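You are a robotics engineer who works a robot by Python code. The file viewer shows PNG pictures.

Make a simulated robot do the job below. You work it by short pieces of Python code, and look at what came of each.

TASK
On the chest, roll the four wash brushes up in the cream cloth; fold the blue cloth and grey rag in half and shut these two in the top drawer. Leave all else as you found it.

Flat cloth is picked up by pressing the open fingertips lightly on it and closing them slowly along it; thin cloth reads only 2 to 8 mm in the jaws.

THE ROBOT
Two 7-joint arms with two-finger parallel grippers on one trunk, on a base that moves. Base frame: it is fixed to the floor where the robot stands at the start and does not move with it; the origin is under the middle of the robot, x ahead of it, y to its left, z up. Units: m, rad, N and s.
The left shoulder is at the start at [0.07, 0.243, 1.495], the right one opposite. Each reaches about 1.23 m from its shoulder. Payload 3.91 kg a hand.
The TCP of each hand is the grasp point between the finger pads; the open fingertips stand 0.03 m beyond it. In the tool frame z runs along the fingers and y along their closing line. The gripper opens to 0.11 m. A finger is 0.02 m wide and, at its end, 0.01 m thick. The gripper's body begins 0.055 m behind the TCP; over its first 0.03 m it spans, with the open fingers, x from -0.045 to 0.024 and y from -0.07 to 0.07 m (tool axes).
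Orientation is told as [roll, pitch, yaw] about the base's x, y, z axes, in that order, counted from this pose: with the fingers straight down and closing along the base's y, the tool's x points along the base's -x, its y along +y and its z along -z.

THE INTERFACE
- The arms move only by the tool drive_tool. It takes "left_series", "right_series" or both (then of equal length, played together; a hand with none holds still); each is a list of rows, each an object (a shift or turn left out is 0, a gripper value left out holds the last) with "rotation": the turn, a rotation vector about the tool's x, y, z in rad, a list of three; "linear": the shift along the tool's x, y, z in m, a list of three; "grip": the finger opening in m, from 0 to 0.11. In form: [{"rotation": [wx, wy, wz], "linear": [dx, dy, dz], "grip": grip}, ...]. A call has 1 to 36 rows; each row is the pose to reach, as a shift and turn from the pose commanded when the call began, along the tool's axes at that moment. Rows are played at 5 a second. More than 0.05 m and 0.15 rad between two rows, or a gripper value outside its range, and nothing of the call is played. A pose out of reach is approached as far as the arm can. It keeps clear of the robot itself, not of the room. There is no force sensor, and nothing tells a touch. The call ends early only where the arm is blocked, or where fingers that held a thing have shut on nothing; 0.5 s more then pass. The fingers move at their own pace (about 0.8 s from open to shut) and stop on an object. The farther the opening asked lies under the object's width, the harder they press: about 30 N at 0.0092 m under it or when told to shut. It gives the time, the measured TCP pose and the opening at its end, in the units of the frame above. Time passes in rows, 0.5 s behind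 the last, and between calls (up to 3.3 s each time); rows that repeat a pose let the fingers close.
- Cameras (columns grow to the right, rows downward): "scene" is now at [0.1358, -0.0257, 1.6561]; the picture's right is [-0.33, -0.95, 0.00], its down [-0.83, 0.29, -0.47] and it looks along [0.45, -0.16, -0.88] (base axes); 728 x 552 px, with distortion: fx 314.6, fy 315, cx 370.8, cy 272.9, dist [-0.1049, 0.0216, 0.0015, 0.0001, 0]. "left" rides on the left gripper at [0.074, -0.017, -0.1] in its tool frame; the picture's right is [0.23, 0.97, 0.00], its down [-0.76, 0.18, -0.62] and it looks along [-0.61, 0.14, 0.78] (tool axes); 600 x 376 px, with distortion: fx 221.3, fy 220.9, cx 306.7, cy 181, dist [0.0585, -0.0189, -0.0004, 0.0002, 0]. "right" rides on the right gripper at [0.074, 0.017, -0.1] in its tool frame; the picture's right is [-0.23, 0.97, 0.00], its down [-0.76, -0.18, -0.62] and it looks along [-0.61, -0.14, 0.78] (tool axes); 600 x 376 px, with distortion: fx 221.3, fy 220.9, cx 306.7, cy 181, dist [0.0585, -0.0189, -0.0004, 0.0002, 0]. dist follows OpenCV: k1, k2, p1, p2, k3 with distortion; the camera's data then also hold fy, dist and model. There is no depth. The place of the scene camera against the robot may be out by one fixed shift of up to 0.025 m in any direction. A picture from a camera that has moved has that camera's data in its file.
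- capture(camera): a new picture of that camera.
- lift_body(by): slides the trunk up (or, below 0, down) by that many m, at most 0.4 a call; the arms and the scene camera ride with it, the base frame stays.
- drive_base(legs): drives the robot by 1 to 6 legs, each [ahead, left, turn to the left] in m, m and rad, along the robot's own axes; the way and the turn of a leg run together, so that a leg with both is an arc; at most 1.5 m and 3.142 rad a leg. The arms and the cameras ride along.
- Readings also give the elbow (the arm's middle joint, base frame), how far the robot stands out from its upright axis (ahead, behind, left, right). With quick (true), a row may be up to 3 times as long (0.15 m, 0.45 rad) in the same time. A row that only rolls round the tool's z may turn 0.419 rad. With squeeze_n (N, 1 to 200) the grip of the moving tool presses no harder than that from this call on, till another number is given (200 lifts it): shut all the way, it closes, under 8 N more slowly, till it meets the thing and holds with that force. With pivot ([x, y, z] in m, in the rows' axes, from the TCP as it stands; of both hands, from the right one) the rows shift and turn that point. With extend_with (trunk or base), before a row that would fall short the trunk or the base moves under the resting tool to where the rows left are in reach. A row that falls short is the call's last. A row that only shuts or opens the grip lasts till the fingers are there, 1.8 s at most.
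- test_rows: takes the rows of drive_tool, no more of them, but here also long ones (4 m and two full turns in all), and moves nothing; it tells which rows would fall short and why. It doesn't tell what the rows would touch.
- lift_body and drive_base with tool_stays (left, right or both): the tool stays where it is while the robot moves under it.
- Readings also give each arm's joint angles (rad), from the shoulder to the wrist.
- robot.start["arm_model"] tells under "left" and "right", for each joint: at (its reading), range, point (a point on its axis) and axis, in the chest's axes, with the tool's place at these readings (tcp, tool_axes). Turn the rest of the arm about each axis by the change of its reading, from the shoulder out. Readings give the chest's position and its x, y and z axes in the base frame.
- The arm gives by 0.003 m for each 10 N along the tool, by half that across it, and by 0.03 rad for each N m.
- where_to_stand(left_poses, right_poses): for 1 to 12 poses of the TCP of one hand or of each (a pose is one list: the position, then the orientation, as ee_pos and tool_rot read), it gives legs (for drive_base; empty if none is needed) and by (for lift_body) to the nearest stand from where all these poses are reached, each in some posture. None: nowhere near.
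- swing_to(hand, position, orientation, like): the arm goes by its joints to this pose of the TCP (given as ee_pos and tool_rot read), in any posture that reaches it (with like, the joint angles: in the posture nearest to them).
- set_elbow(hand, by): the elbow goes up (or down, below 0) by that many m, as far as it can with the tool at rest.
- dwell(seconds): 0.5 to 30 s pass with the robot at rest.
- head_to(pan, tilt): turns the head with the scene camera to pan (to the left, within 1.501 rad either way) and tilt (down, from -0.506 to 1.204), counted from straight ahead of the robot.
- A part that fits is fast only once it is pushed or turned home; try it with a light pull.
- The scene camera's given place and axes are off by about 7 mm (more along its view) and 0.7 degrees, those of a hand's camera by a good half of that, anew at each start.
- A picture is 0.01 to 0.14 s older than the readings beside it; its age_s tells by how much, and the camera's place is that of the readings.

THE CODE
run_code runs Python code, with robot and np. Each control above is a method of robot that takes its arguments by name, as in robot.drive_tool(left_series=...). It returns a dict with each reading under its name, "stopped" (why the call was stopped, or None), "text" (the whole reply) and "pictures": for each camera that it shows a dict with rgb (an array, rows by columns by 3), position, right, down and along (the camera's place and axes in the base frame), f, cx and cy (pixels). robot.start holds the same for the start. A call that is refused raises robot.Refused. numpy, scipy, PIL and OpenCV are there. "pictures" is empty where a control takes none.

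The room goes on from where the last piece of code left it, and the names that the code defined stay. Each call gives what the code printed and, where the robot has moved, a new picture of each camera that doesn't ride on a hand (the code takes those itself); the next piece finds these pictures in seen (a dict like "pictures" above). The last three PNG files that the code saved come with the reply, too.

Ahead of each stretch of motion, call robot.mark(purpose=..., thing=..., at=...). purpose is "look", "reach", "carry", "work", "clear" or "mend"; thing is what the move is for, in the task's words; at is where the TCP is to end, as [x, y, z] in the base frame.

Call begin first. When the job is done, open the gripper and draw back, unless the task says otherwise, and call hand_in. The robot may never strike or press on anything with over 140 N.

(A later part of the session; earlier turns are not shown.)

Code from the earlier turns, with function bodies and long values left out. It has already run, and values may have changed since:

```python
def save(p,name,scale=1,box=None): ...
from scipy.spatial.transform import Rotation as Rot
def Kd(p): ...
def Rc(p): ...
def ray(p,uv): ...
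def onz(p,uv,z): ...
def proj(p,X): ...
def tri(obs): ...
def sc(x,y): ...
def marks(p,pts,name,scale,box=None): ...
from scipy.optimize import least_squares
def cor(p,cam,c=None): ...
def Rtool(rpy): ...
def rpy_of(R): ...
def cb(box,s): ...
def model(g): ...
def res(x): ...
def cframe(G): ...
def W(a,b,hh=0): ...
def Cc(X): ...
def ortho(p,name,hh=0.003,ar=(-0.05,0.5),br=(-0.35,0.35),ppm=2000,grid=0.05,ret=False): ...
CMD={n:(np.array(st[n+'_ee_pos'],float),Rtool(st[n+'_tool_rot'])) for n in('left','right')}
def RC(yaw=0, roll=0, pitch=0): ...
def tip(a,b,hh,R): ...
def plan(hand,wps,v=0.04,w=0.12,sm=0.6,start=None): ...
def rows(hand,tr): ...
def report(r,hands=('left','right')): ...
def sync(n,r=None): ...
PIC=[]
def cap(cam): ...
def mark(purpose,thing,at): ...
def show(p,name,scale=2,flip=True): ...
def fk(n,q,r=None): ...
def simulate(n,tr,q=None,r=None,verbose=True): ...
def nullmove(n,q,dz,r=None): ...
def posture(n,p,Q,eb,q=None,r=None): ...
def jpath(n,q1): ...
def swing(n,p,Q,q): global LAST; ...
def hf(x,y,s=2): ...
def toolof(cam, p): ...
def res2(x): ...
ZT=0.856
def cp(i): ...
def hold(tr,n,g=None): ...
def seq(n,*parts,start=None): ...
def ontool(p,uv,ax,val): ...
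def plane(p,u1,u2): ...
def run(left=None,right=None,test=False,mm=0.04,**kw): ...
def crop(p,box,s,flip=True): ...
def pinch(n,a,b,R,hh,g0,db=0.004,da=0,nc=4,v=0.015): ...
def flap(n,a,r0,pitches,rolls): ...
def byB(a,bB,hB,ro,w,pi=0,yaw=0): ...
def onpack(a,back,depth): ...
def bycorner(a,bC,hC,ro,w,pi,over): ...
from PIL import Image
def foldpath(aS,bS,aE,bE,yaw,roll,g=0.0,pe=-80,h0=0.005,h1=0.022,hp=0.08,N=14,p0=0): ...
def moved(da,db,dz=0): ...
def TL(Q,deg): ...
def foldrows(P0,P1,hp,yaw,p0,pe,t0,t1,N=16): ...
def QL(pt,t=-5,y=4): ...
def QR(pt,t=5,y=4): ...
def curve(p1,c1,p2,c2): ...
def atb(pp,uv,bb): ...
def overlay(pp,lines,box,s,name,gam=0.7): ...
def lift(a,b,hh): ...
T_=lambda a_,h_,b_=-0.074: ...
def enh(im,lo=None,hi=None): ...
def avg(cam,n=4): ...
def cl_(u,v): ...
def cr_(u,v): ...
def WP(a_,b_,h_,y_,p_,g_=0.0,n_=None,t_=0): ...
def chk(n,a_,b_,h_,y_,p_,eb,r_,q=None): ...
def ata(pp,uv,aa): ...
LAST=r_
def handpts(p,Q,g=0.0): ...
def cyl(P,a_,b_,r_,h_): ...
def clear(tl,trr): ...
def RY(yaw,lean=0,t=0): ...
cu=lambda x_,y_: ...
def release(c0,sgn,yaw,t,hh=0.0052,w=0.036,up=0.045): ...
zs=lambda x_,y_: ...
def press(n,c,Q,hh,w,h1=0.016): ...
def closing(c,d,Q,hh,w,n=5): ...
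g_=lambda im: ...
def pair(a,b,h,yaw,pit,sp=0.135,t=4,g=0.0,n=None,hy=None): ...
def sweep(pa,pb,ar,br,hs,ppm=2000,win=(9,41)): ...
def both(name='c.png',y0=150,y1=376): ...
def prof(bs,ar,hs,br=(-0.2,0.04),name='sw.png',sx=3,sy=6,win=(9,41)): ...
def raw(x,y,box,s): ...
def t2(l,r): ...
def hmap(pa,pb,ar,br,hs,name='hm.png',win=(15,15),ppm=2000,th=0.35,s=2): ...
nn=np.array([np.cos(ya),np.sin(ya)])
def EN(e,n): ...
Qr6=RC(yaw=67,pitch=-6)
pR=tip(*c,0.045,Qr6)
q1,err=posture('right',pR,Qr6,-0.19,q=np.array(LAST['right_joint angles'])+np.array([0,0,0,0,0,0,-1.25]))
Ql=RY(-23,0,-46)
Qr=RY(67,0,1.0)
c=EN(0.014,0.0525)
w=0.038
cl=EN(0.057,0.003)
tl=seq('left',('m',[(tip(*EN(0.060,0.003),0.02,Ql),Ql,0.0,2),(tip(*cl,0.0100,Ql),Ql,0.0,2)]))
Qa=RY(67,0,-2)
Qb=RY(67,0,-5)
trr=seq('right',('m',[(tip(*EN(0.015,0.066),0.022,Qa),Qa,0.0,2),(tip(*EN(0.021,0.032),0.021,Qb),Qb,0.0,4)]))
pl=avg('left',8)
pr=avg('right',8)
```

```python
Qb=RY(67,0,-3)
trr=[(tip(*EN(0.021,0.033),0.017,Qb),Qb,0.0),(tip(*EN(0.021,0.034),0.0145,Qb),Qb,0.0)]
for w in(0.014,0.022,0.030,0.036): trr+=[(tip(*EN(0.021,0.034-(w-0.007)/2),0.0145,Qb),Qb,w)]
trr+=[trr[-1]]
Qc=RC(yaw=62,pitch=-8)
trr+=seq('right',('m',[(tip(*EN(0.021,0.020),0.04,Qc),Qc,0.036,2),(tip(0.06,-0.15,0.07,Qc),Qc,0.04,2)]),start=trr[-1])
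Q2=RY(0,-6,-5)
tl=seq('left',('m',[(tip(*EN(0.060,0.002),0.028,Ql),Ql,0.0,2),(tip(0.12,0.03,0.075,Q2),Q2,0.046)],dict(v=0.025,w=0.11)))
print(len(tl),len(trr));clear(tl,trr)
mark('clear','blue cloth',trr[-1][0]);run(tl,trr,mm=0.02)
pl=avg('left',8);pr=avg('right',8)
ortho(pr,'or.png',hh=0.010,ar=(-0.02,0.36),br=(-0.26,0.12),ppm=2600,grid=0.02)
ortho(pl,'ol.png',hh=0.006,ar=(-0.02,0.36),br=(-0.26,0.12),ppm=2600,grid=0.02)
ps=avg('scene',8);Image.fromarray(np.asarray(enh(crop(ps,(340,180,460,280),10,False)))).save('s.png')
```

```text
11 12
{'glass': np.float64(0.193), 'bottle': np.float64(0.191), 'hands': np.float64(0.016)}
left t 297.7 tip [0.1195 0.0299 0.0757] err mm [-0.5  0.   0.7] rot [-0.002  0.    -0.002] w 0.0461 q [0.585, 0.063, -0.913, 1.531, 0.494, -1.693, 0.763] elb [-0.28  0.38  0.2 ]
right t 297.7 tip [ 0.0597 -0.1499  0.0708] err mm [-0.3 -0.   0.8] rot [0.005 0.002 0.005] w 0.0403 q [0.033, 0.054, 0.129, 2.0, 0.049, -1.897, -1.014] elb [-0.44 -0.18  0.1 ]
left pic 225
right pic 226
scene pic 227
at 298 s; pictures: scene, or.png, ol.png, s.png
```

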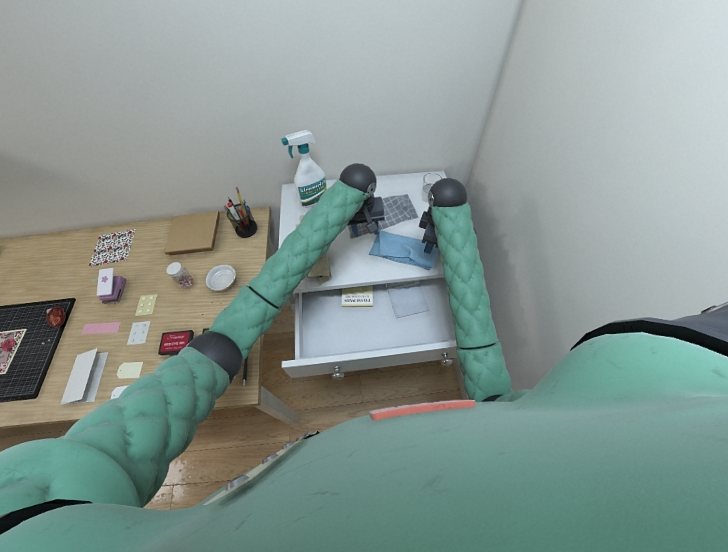

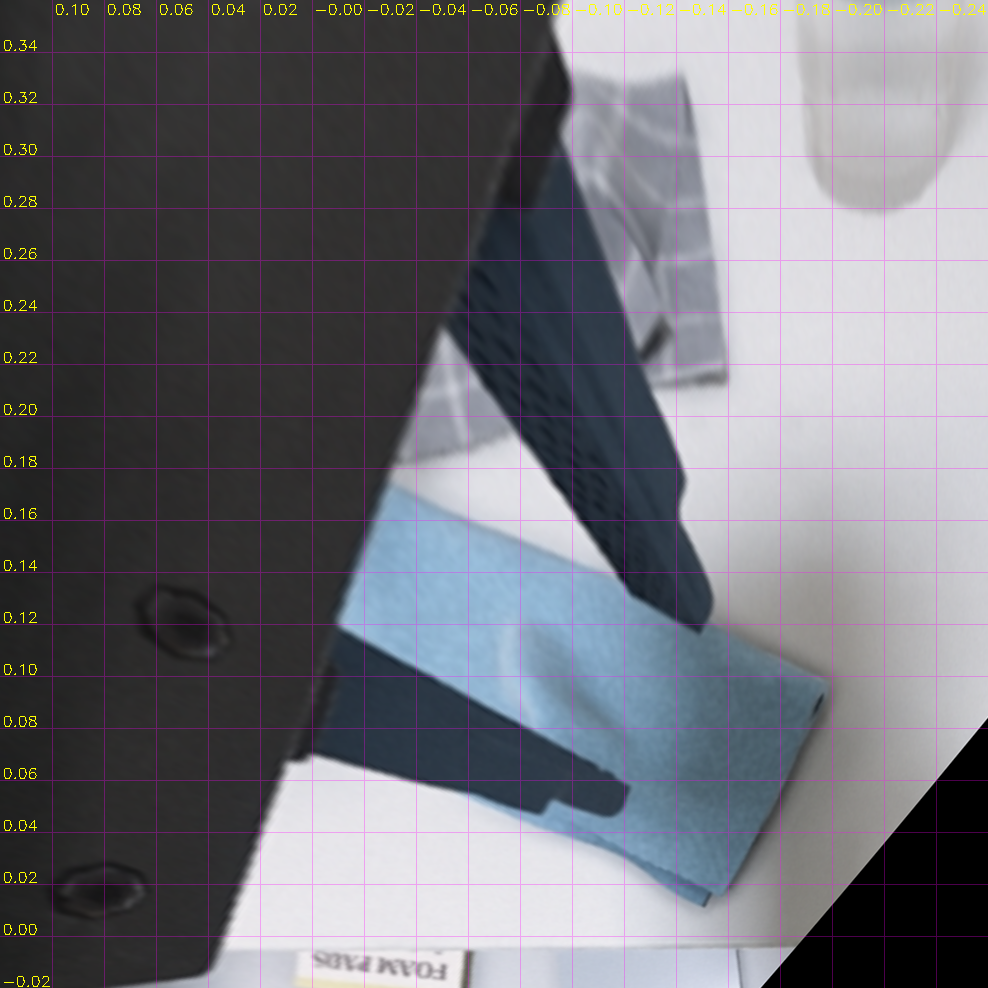

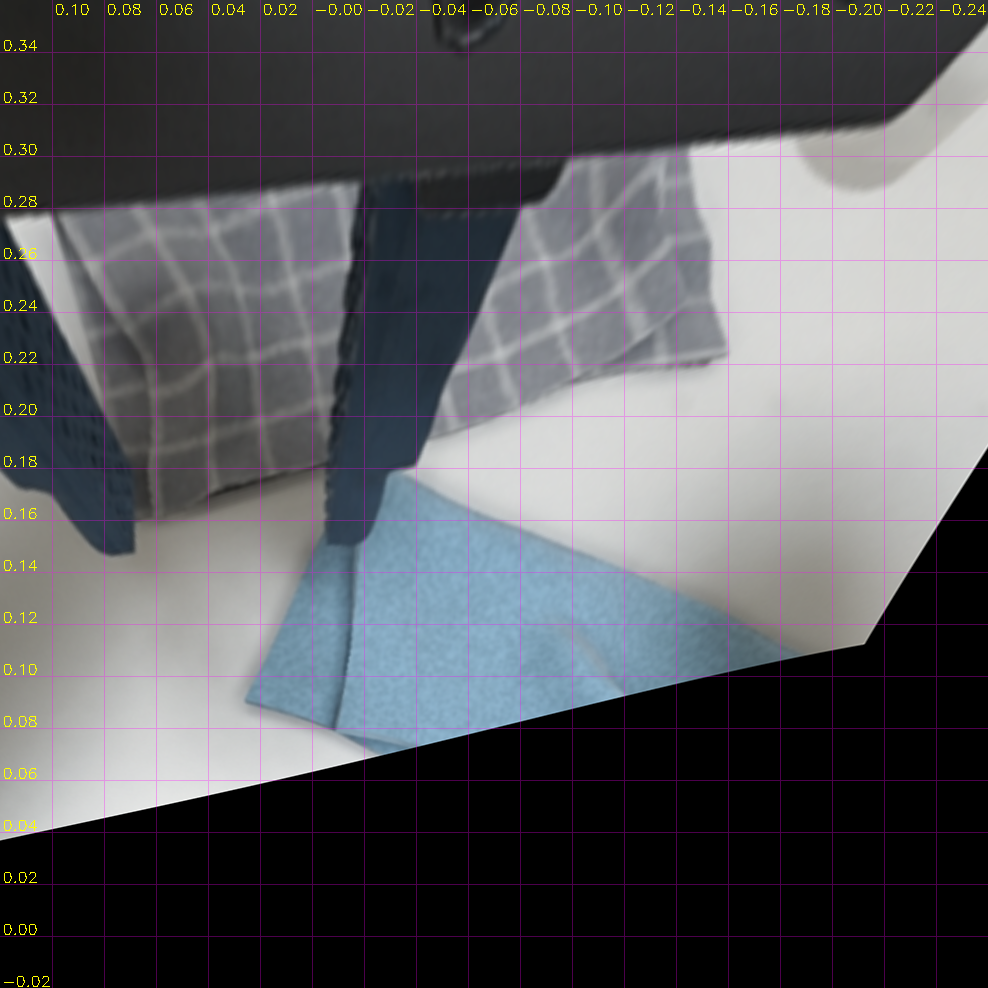

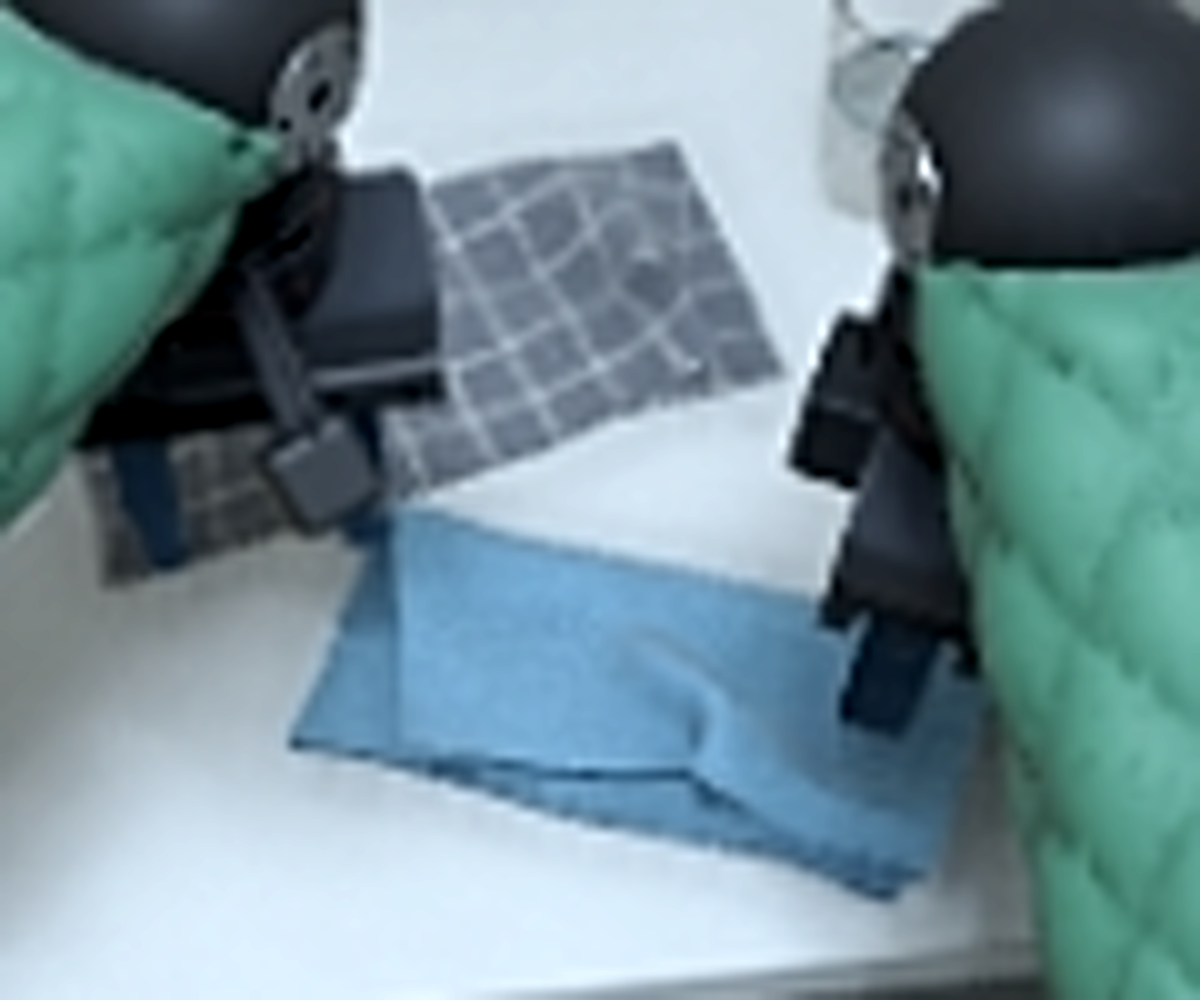

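```python
Ql=RY(12,-3,0);Qr=RY(12,-3,0)
tl=seq('left',('m',[(tip(0.22,0.06,0.075,Ql),Ql,0.046),(tip(0.268,0.066,0.05,Ql),Ql,0.046)],dict(v=0.03,w=0.11)))
trr=seq('right',('m',[(tip(0.24,-0.115,0.075,RY(20,-5,0)),RY(20,-5,0),0.046),(tip(0.318,-0.112,0.05,Qr),Qr,0.046)],dict(v=0.03,w=0.11)))
print(len(tl),len(trr));clear(tl,trr);run(tl,trr,test=True)
```

```text
7 11
{'glass': np.float64(0.033), 'bottle': np.float64(0.052), 'hands': np.float64(0.048)}
left sim end q [ 0.79 -0.09 -0.84  0.98  0.48 -1.58  0.76] elbow [-0.178  0.311  0.281] min b 0.311 min h 0.212 max err 0.0001 margin [1.77 0.31 1.67 0.95 2.37 0.32 2.18]
right sim end q [ 0.57 -0.08  0.32  1.26 -0.23 -1.73 -0.31] elbow [-0.188 -0.072  0.203] min b -0.164 min h 0.104 max err 0.0001 margin [1.25 0.3  2.24 0.59 2.63 0.11 2.06]
11 rows: every row is in reach
at 298 s; pictures: scene
```

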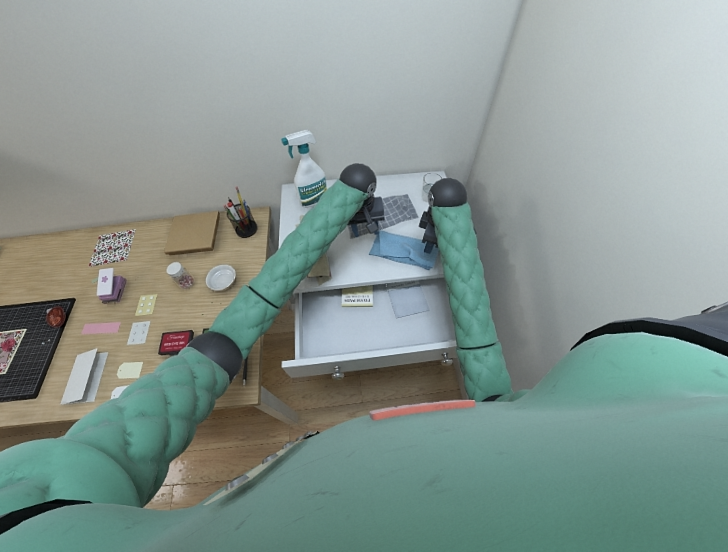

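```python
mark('reach','grey rag',trr[-1][0]);run(tl,trr)
pl=avg('left',8);pr=avg('right',8)
ortho(pr,'or.png',hh=0.006,ar=(0.16,0.42),br=(-0.28,0.12),ppm=3000,grid=0.02)
ortho(pl,'ol.png',hh=0.006,ar=(0.16,0.42),br=(-0.22,0.18),ppm=3000,grid=0.02)
Image.fromarray(np.vstack([np.asarray(enh(crop(pl,(100,140,600,376),2.6))),np.asarray(enh(crop(pr,(0,140,500,376),2.6)))])).save('c.png')
```

```text
left t 300.3 tip [0.268  0.0661 0.0504] err mm [0.  0.2 0.4] rot [-0.002  0.     0.002] w 0.0461 q [0.78, -0.08, -0.845, 1.033, 0.469, -1.6, 0.782] elb [-0.19  0.32  0.28]
right t 300.3 tip [ 0.3181 -0.1123  0.0496] err mm [ 0.2 -0.2 -0.4] rot [-0.002  0.005  0.   ] w 0.0464 q [0.553, -0.077, 0.309, 1.297, -0.218, -1.751, -0.309] elb [-0.2  -0.07  0.2 ]
left pic 228
right pic 229
at 300 s; pictures: scene, or.png, ol.png, c.png
```

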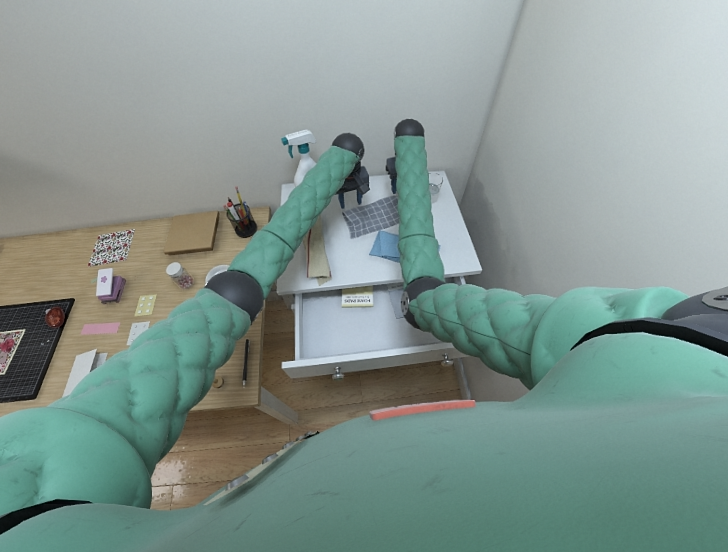

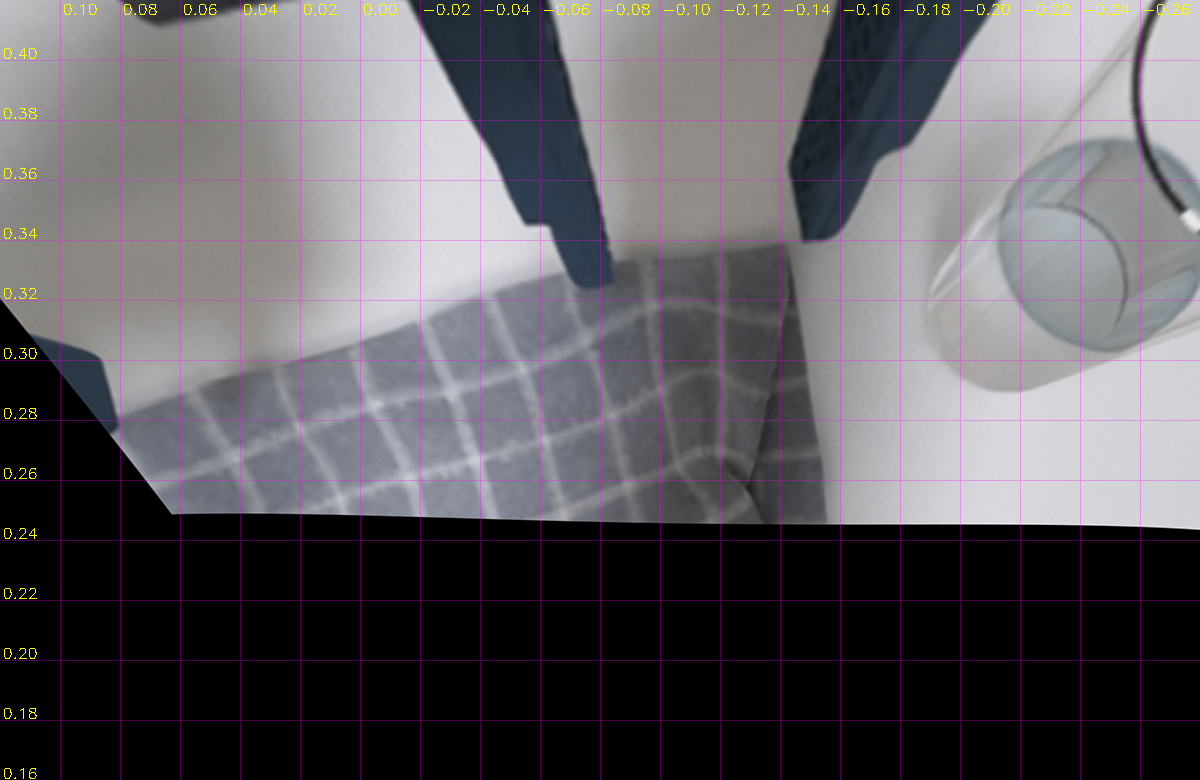

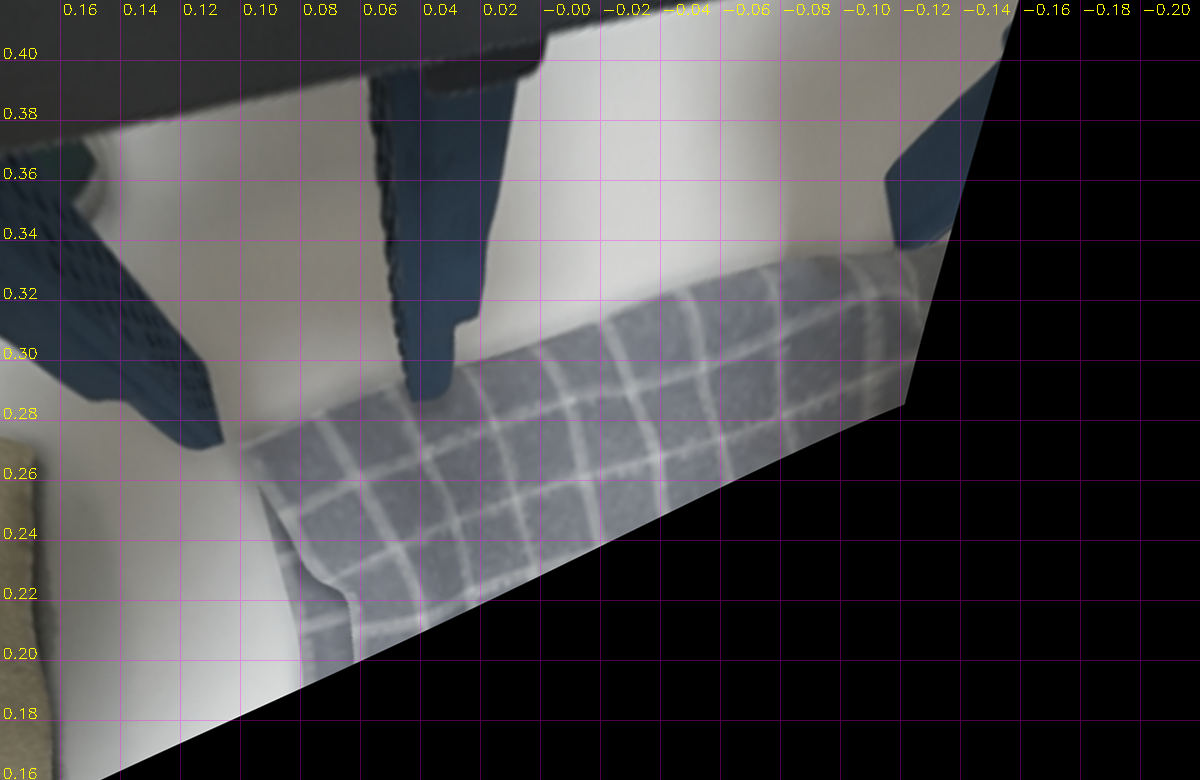

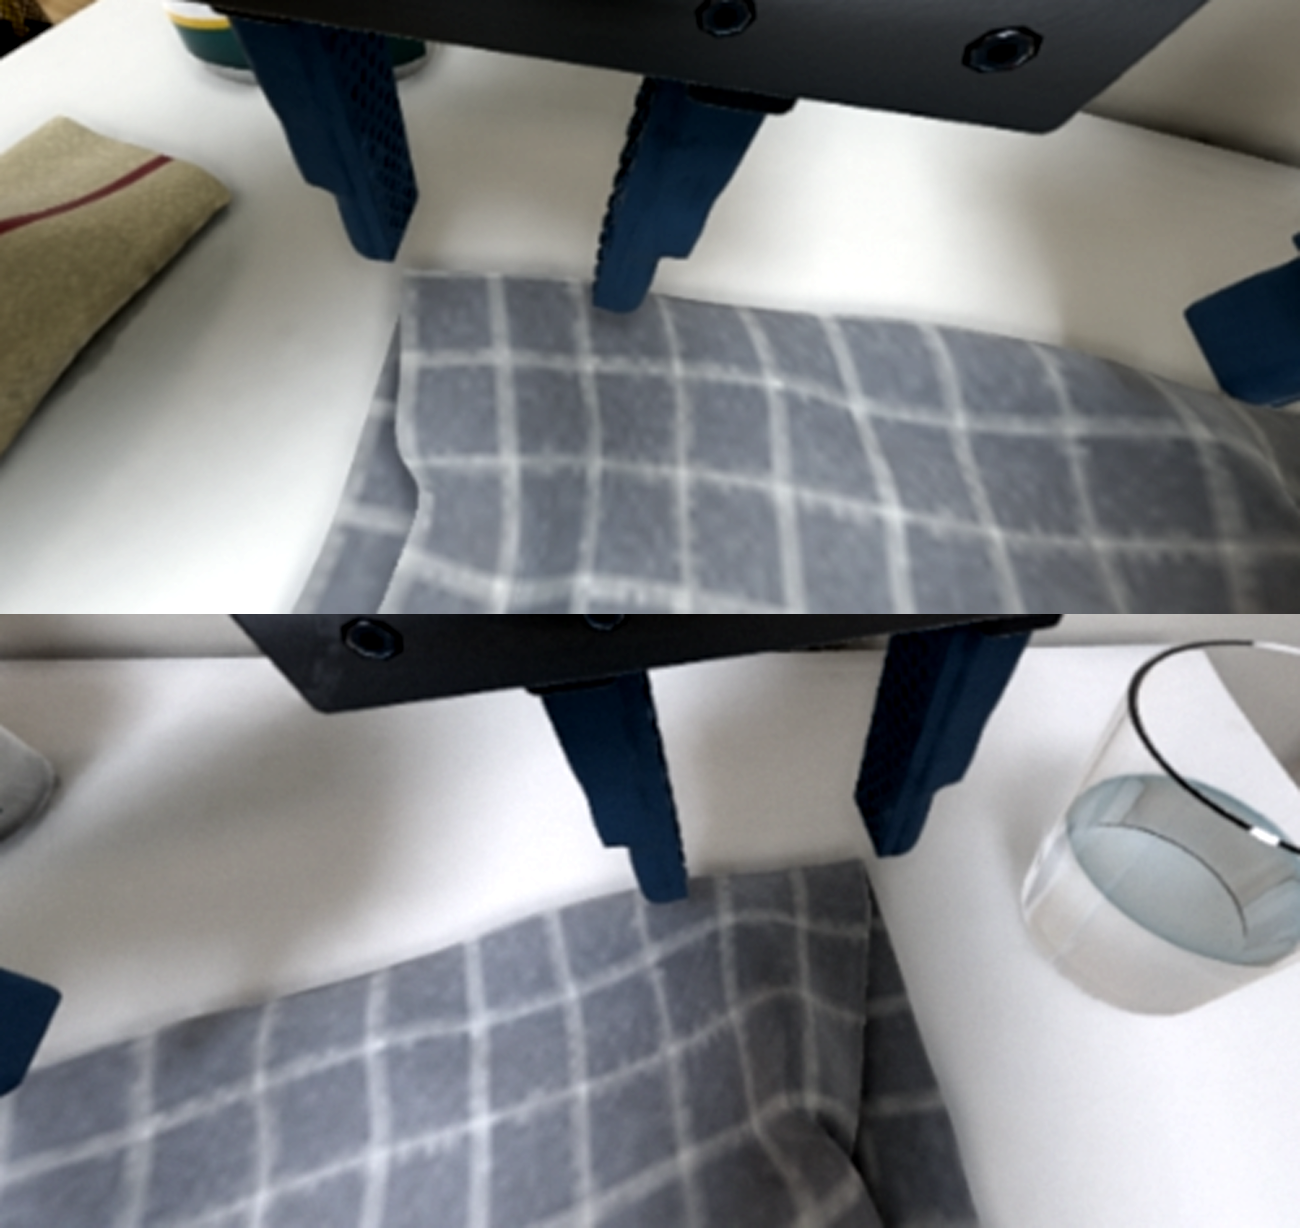

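```python
def inw(yaw,sgn): y=np.radians(yaw);return sgn*np.array([-np.sin(y),np.cos(y)])
w=0.046
Ql=RY(20,0,-1.2);Qr=RY(6,0,1.2);cL=np.array([0.2706,0.078]);cR=np.array([0.329,-0.1225])
dL=inw(20,-1)*0.021;dR=inw(6,1)*0.021
tl=press('left',cL,Ql,0.0035,w)+closing(cL,dL,Ql,0.0035,w);tl+=[tl[-1]]
trr=press('right',cR,Qr,0.0035,w)+closing(cR,dR,Qr,0.0035,w);trr+=[trr[-1]]
clear(tl,trr)
# rim of the glass, left-most point
for hh_ in(0.075,0.08,0.09): print(Cc(onz(pr,raw(1130,690-614,(0,140),2.6),ZT+hh_)).round(3))
print(len(tl),len(trr))
```

```text
{'glass': np.float64(0.002), 'bottle': np.float64(0.047), 'hands': np.float64(0.047)}
[ 0.345 -0.201  0.075]
[ 0.34  -0.196  0.08 ]
[ 0.329 -0.187  0.09 ]
11 11
at 300 s; pictures: none, as the robot has not moved
```

```python
p,Q=CMD['right']
for q in[(245,355),(965,252),(132,228),(1062,125)]:
    o,v=ray(pr,hf(*q));o=Q.T@(o-p);v=Q.T@v
    print(q,'z=-.055',(o+v*(-0.055-o[2])/v[2]).round(4),'x=.024',(o+v*(0.024-o[0])/v[0]).round(4))
# rim fit from two views (pic 220 and now)
p220=cor(PIC[220][1],'right')
rimA=[raw(x,y-614,(0,140),2.6) for x,y in[(1131,700),(1140,668),(1175,648),(1230,641),(1150,738),(1185,778),(1225,808),(1290,845)]]
rimB=[hf(*q) for q in[(1078,213),(1095,205),(1130,210),(1100,238),(1150,262),(1190,272)]]
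def f(x):
    r=[]
    for pp,L in((pr,rimA),(p220,rimB)):
        for uv in L: X=Cc(onz(pp,uv,ZT+x[2]));r.append(np.hypot(X[0]-x[0],X[1]-x[1])-x[3])
    return r
s=least_squares(f,[0.325,-0.22,0.085,0.034]);print(s.x.round(4),np.round(s.fun,4))
show(pr,'r.png')
```

```text
(245, 355) z=-.055 [ 0.0223  0.0545 -0.055 ] x=.024 [ 0.024   0.0534 -0.0565]
(965, 252) z=-.055 [ 0.0232 -0.0529 -0.055 ] x=.024 [ 0.024  -0.0517 -0.0558]
(132, 228) z=-.055 [-0.0119  0.0783 -0.055 ] x=.024 [ 0.024   0.0533 -0.074 ]
(1062, 125) z=-.055 [-0.0128 -0.1075 -0.055 ] x=.024 [ 0.024  -0.051  -0.0742]
[ 0.3183 -0.2164  0.0866  0.0302] [-0.0004  0.0001  0.0002  0.0008 -0.0016 -0.0014 -0.0011  0.0003  0.0012
  0.0013 -0.0007  0.0021  0.0016 -0.0023]
at 300 s; pictures: r.png
```

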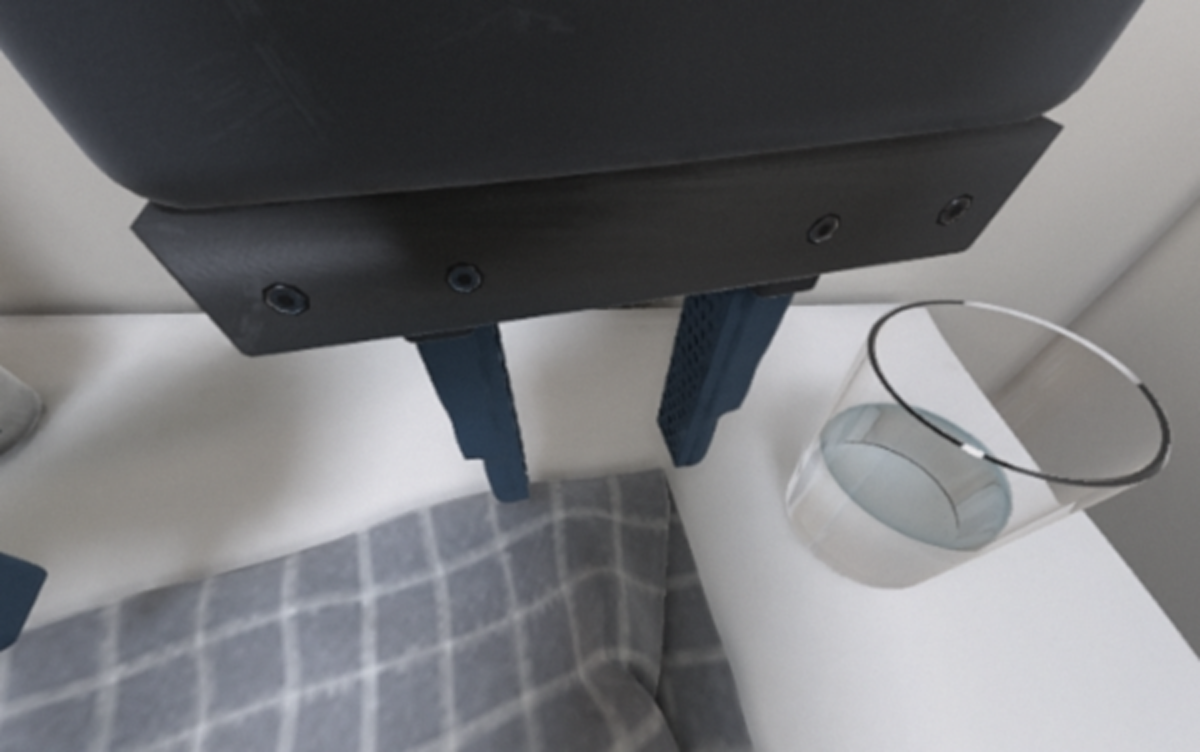

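```python
wr=0.050;Qr=RY(6,0,0.8);cR=np.array([0.3288,-0.1195]);dR=inw(6,1)*0.023
trr=press('right',cR,Qr,0.0035,wr)+closing(cR,dR,Qr,0.0035,wr);trr+=[trr[-1]]
mark('reach','grey rag',trr[-1][0]);run(tl,trr)
pl=avg('left',8);pr=avg('right',8)
Image.fromarray(np.vstack([np.asarray(enh(crop(pl,(150,140,550,376),3.2))),np.asarray(enh(crop(pr,(100,140,500,376),3.2)))])).save('c.png')
```

```text
left t 302.7 tip [0.2781 0.0583 0.0058] err mm [0.3 0.1 2.3] rot [-0.005  0.001  0.001] w 0.0031 q [0.789, -0.145, -0.796, 0.853, 0.464, -1.515, 0.846] elb [-0.18  0.29  0.28]
right t 302.7 tip [ 0.327  -0.0969  0.006 ] err mm [ 0.6 -0.3  2.5] rot [-0.002  0.003 -0.   ] w 0.0054 q [0.592, -0.086, 0.332, 1.152, -0.241, -1.689, -0.188] elb [-0.18 -0.07  0.21]
left pic 230
right pic 231
at 303 s; pictures: scene, c.png
```

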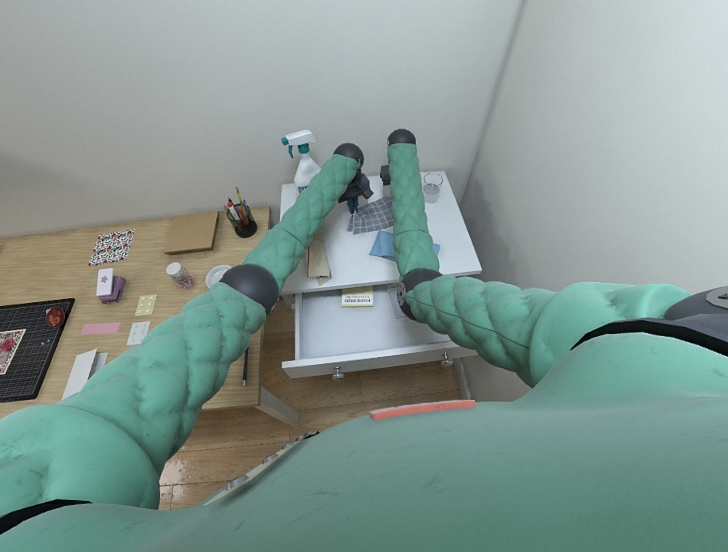

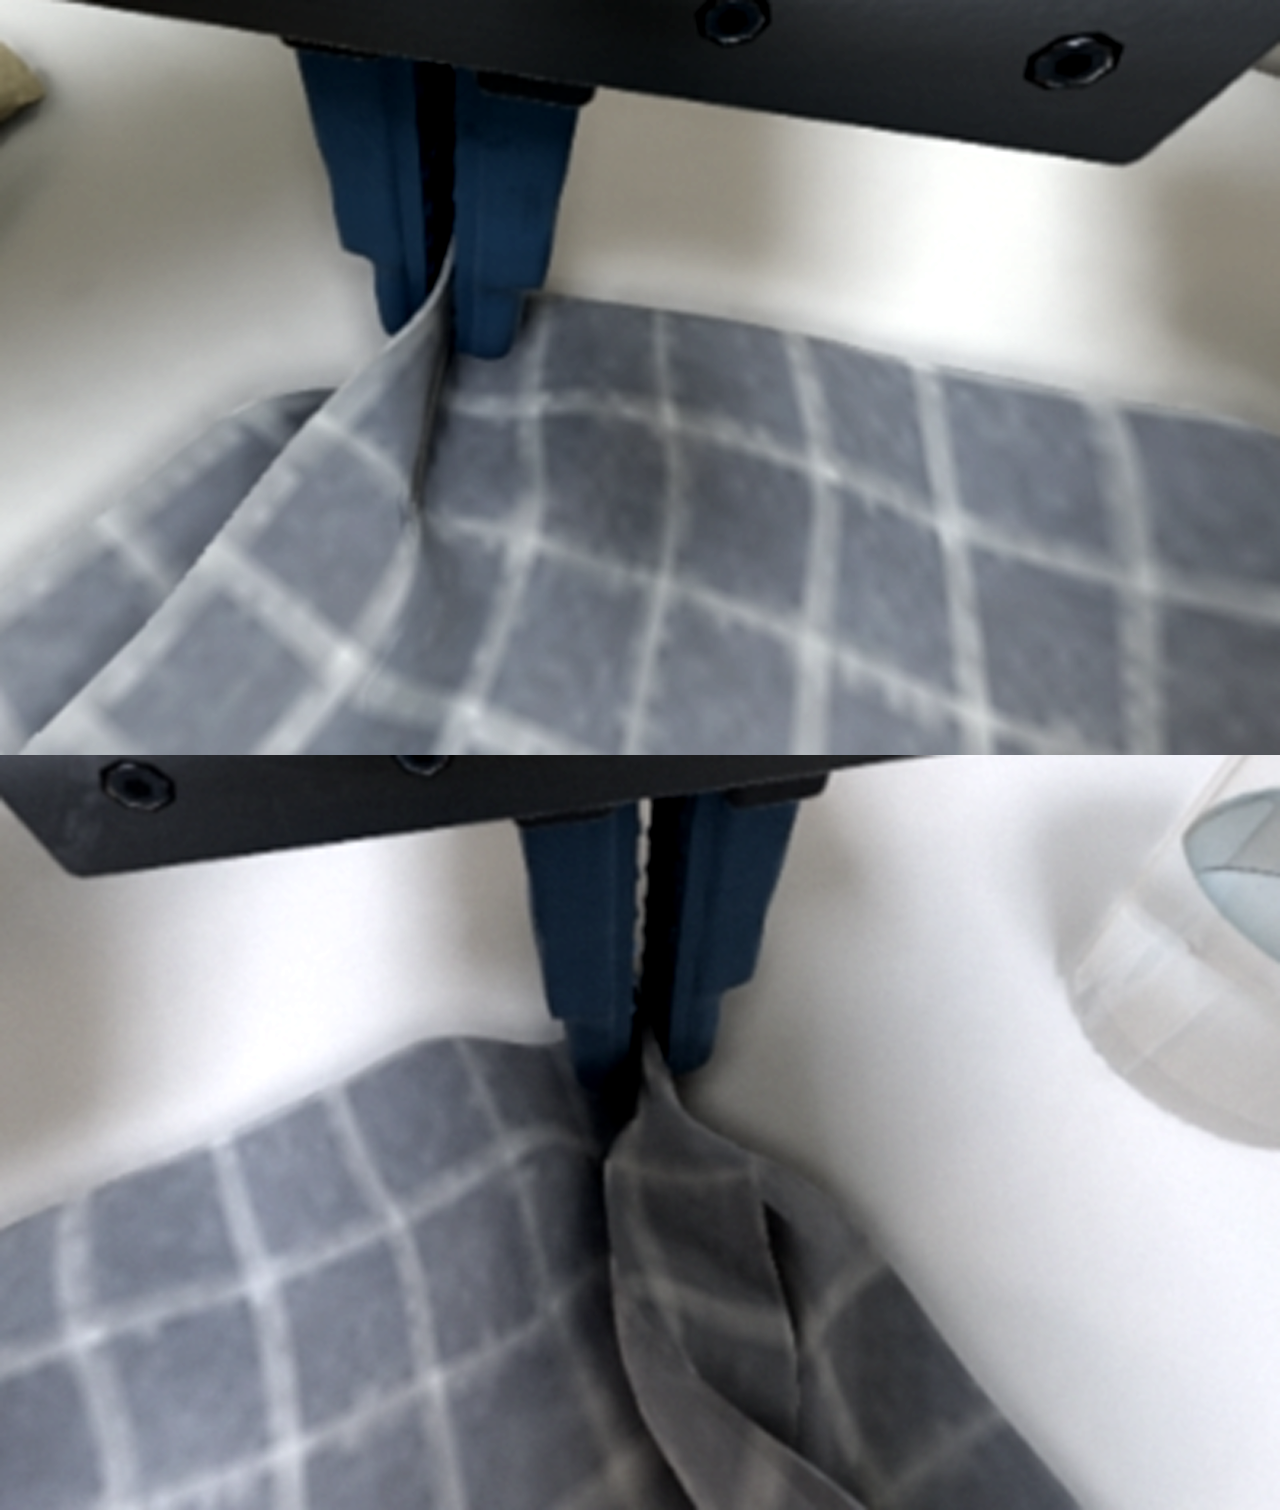

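```python
def pair2(a,b,h,yaw,pit,sp,dl=0,dr=0,t=1,g=0.0,n=None):
    y=np.radians(yaw);d=np.array([-np.sin(y),np.cos(y)])*sp/2
    Ql=RY(yaw+dl,pit,-t);Qr=RY(yaw+dr,pit,t)
    L=(tip(a+d[0],b+d[1],h,Ql),Ql,g);R=(tip(a-d[0],b-d[1],h,Qr),Qr,g)
    return (L,R) if n is None else (L+(n,),R+(n,))
def go2(P,**kw):
    # both hands with the same timing
    cur=[CMD['left'],CMD['right']];PP=[]
    v=kw.get('v',0.03);w=kw.get('w',0.11)
    for L,R in P:
        n=max([max(np.linalg.norm(x[0]-c[0])/v,np.linalg.norm(Rot.from_matrix(c[1].T@x[1]).as_rotvec())/w) for x,c in zip((L,R),cur)]+[L[3] if len(L)>3 else 0])+1e-6
        PP.append((L[:3]+(n,),R[:3]+(n,)));cur=[L,R]
    return seq('left',('m',[p[0] for p in PP],dict(v=v,w=w))),seq('right',('m',[p[1] for p in PP],dict(v=v,w=w)))
P=[pair2(0.302,-0.019,0.03,17.5,-2,0.160,2,-11,n=3),pair2(0.285,-0.012,0.11,14,-8,0.160,1,-7,n=4),pair2(0.235,0.005,0.165,8,-16,0.160,0,-3,n=4)]
tl,trr=go2(P);print(len(tl),len(trr));clear(tl,trr)
mark('carry','grey rag',tip(-0.07,0.03,-0.09,RY(0)));run(tl,trr)
pl=avg('left',8);pr=avg('right',8);ps=avg('scene',8)
show(pl,'l.png');show(pr,'r.png');Image.fromarray(np.asarray(enh(crop(ps,(300,130,480,280),7,False)))).save('s.png')
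```

```text
13 13
{'glass': np.float64(0.029), 'bottle': np.float64(0.051), 'hands': np.float64(0.039)}
left t 306.5 tip [0.2232 0.084  0.1655] err mm [-0.6 -0.1  0.6] rot [0.001 0.003 0.002] w 0.0031 q [0.737, 0.066, -0.887, 1.484, 0.41, -1.7, 0.848] elb [-0.21  0.39  0.25]
right t 306.5 tip [ 0.2452 -0.0747  0.1654] err mm [-1.  -0.3  0.4] rot [-0.001  0.     0.005] w 0.0047 q [0.408, -0.162, 0.243, 1.752, -0.201, -1.824, -0.192] elb [-0.27 -0.04  0.16]
left pic 232
right pic 233
scene pic 234
at 307 s; pictures: scene, l.png, r.png, s.png
```

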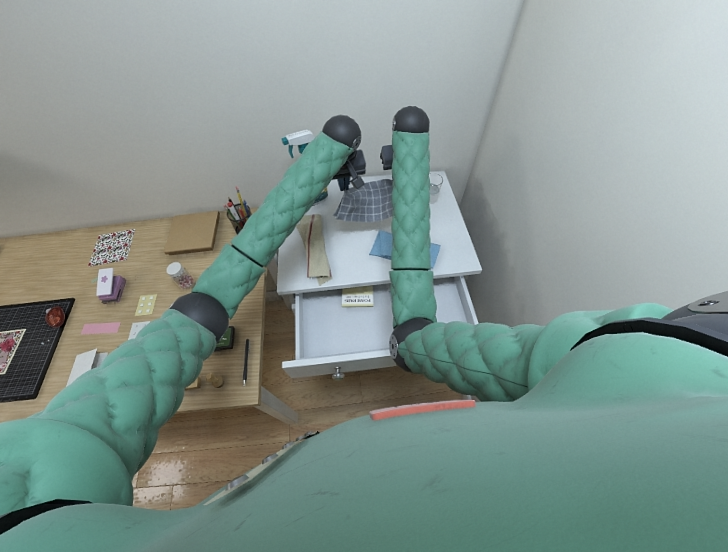

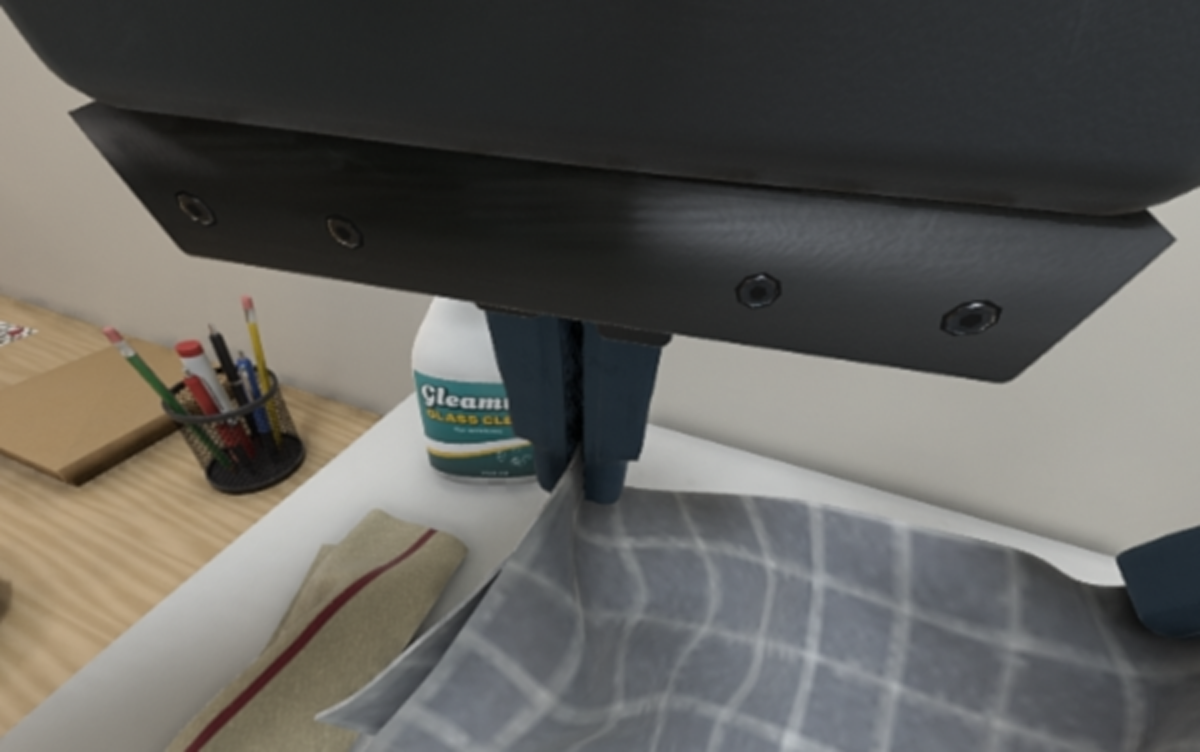

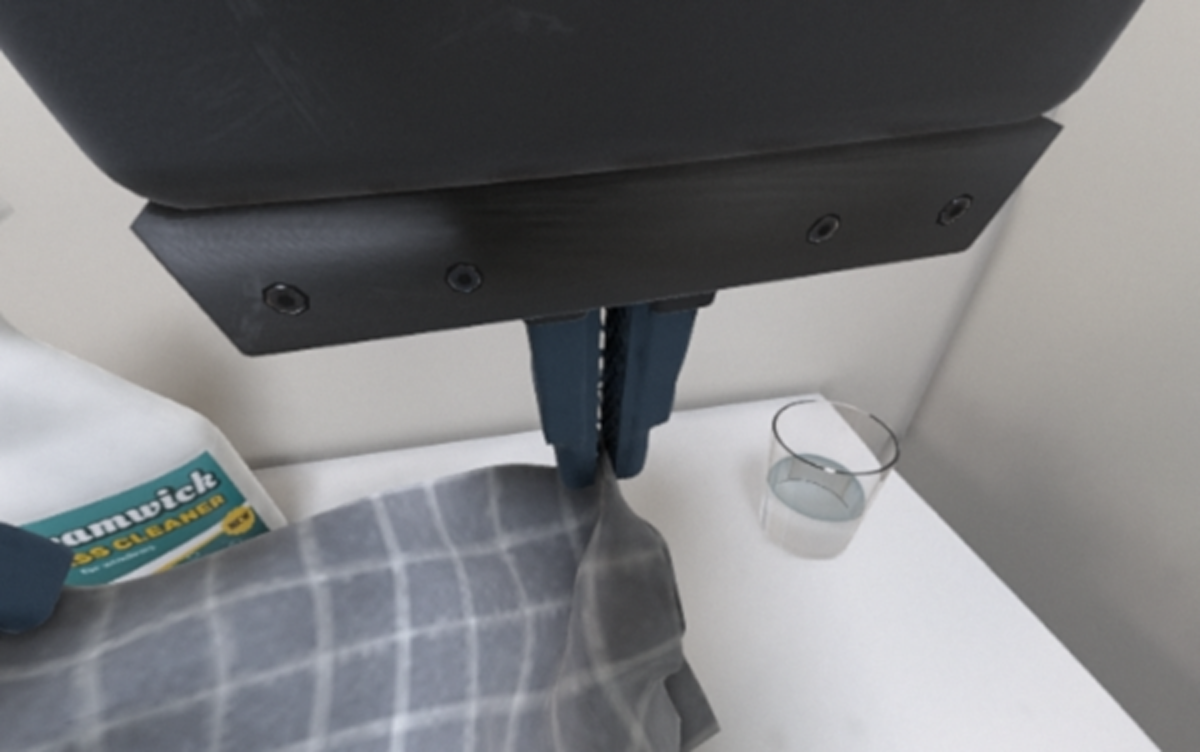

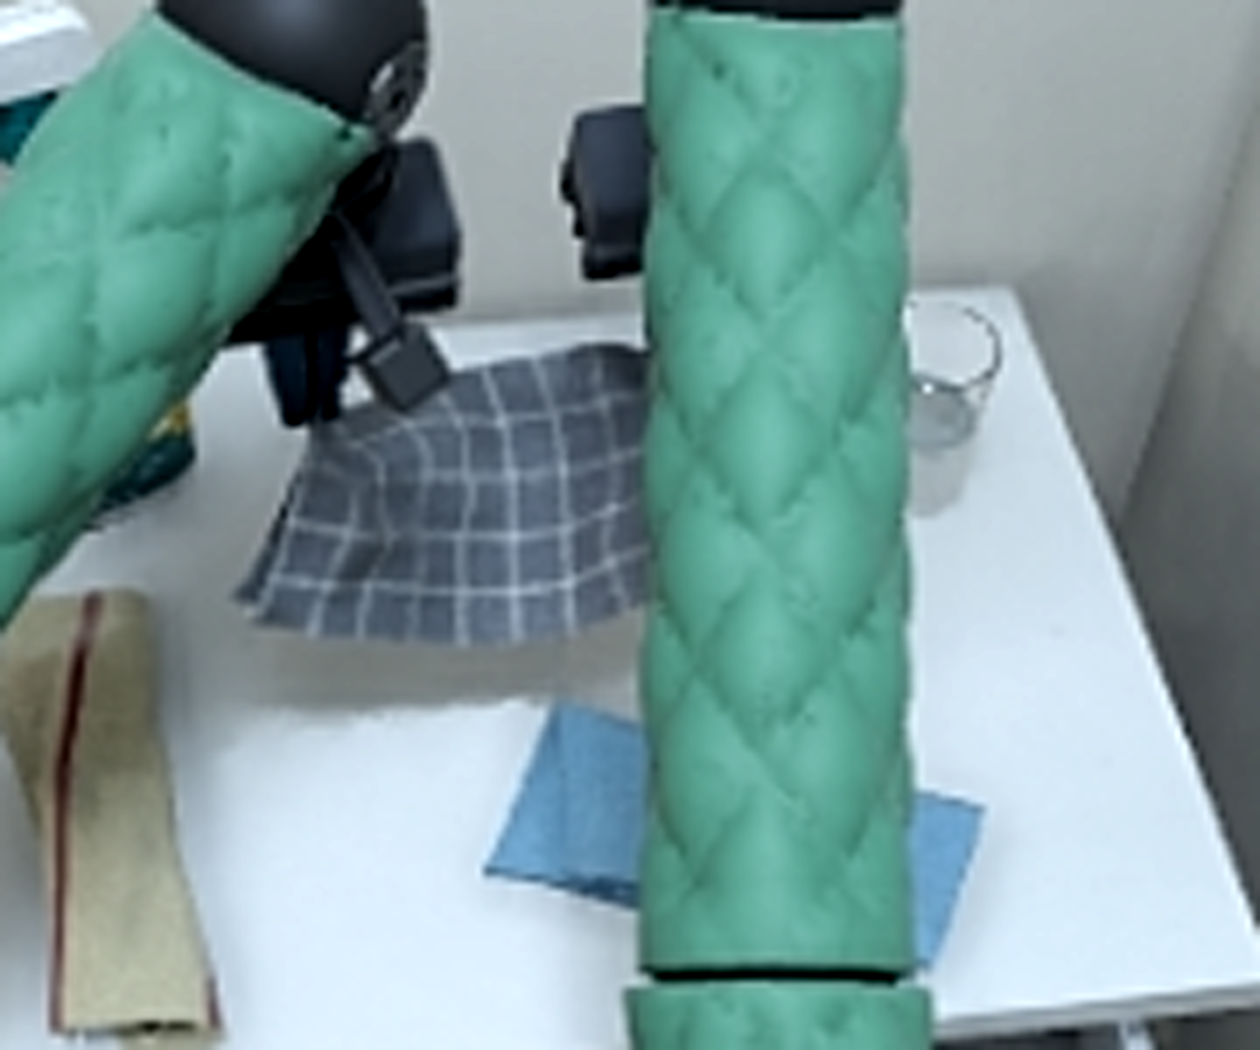

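```python
def sraw(x,y,box,s): return np.array([box[0]+(x+.5)/s-.5,box[1]+(y+.5)/s-.5])
X,e=tri([(pl,hf(318,717)),(ps,sraw(235,600,(300,130),7))]);print(Cc(X).round(3),e)
X,e=tri([(pl,hf(803,655)),(pr,hf(205,700))]);print(Cc(X).round(3),e)
X,e=tri([(pl,hf(818,578)),(pr,hf(213,635))]);print(Cc(X).round(3),e)
for q in[(320,638),(460,642),(570,628)]:
    print([Cc(onz(ps,sraw(*q,(300,130),7),ZT+h)).round(3) for h in(0.06,0.08,0.1)])
P=[pair2(0.10,0.065,0.175,4,-28,0.160,0,-1),pair2(-0.05,0.108,0.135,0,-34,0.160),pair2(-0.095,0.11,0.06,0,-28,0.160),pair2(-0.10,0.11,0.02,0,-24,0.160)]
tl,trr=go2(P,v=0.035);print(len(tl),len(trr));clear(tl,trr);run(tl,trr,test=True)
o=simulate('right',trr,verbose=False)
for x in o: print(x[0].round(2),x[1].round(3))
```

```text
[0.15  0.122 0.132] [array([-1. , -2.8]), array([-0.4, -0.3])]
[0.193 0.02  0.162] [array([ 0.1, -3.4]), array([-0.3,  3.5])]
[0.204 0.02  0.172] [array([ 0.3, -7.8]), array([0.1, 8. ])]
[array([0.188, 0.088, 0.06 ]), array([0.17 , 0.088, 0.08 ]), array([0.153, 0.088, 0.1  ])]
[array([0.178, 0.026, 0.06 ]), array([0.161, 0.028, 0.08 ]), array([0.143, 0.029, 0.1  ])]
[array([ 0.18 , -0.024,  0.06 ]), array([ 0.163, -0.021,  0.08 ]), array([ 0.146, -0.018,  0.1  ])]
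14 14
{'glass': np.float64(0.169), 'bottle': np.float64(0.121), 'hands': np.float64(0.041)}
left sim end q [ 0.26  0.55 -1.05  2.09  0.17 -1.46  0.95] elbow [-0.489  0.593  0.181] min b 0.418 min h 0.181 max err 0.0001 margin [1.41 0.52 1.52 0.32 2.47 0.32 2.04]
right sim end q [-0.39 -0.38 -0.05  2.18 -0.36 -1.34  0.  ] elbow [-0.686  0.009  0.16 ] min b -0.026 min h 0.125 max err 0.0001 margin [0.76 0.02 2.34 0.22 2.47 0.22 2.83]
14 rows: every row is in reach
[ 0.35 -0.19  0.22  1.82 -0.22 -1.79 -0.17] [-0.3   -0.026  0.15 ]
[ 0.29 -0.22  0.2   1.91 -0.23 -1.77 -0.16] [-0.335 -0.015  0.14 ]
[ 0.22 -0.25  0.16  1.99 -0.25 -1.73 -0.15] [-0.373 -0.005  0.133]
[ 0.15 -0.28  0.13  2.06 -0.26 -1.69 -0.14] [-0.412  0.004  0.128]
[ 0.07 -0.31  0.09  2.13 -0.29 -1.65 -0.12] [-0.452  0.011  0.125]
[-0.01 -0.33  0.06  2.18 -0.31 -1.6  -0.11] [-0.494  0.016  0.125]
[-0.09 -0.35  0.02  2.22 -0.33 -1.55 -0.09] [-0.537  0.02   0.128]
[-0.17 -0.36 -0.02  2.26 -0.36 -1.49 -0.07] [-0.581  0.022  0.135]
[-0.26 -0.38 -0.07  2.29 -0.38 -1.42 -0.04] [-0.624  0.022  0.144]
[-0.32 -0.38 -0.09  2.29 -0.39 -1.38 -0.02] [-0.655  0.019  0.153]
[-0.37 -0.38 -0.08  2.27 -0.38 -1.35 -0.01] [-0.675  0.015  0.158]
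[-0.39 -0.38 -0.07  2.23 -0.37 -1.34 -0.  ] [-0.687  0.012  0.161]
[-0.39 -0.38 -0.06  2.19 -0.36 -1.34  0.  ] [-0.687  0.01   0.161]
[-0.39 -0.38 -0.05  2.18 -0.36 -1.34  0.  ] [-0.686  0.009  0.16 ]
at 307 s; pictures: scene
```

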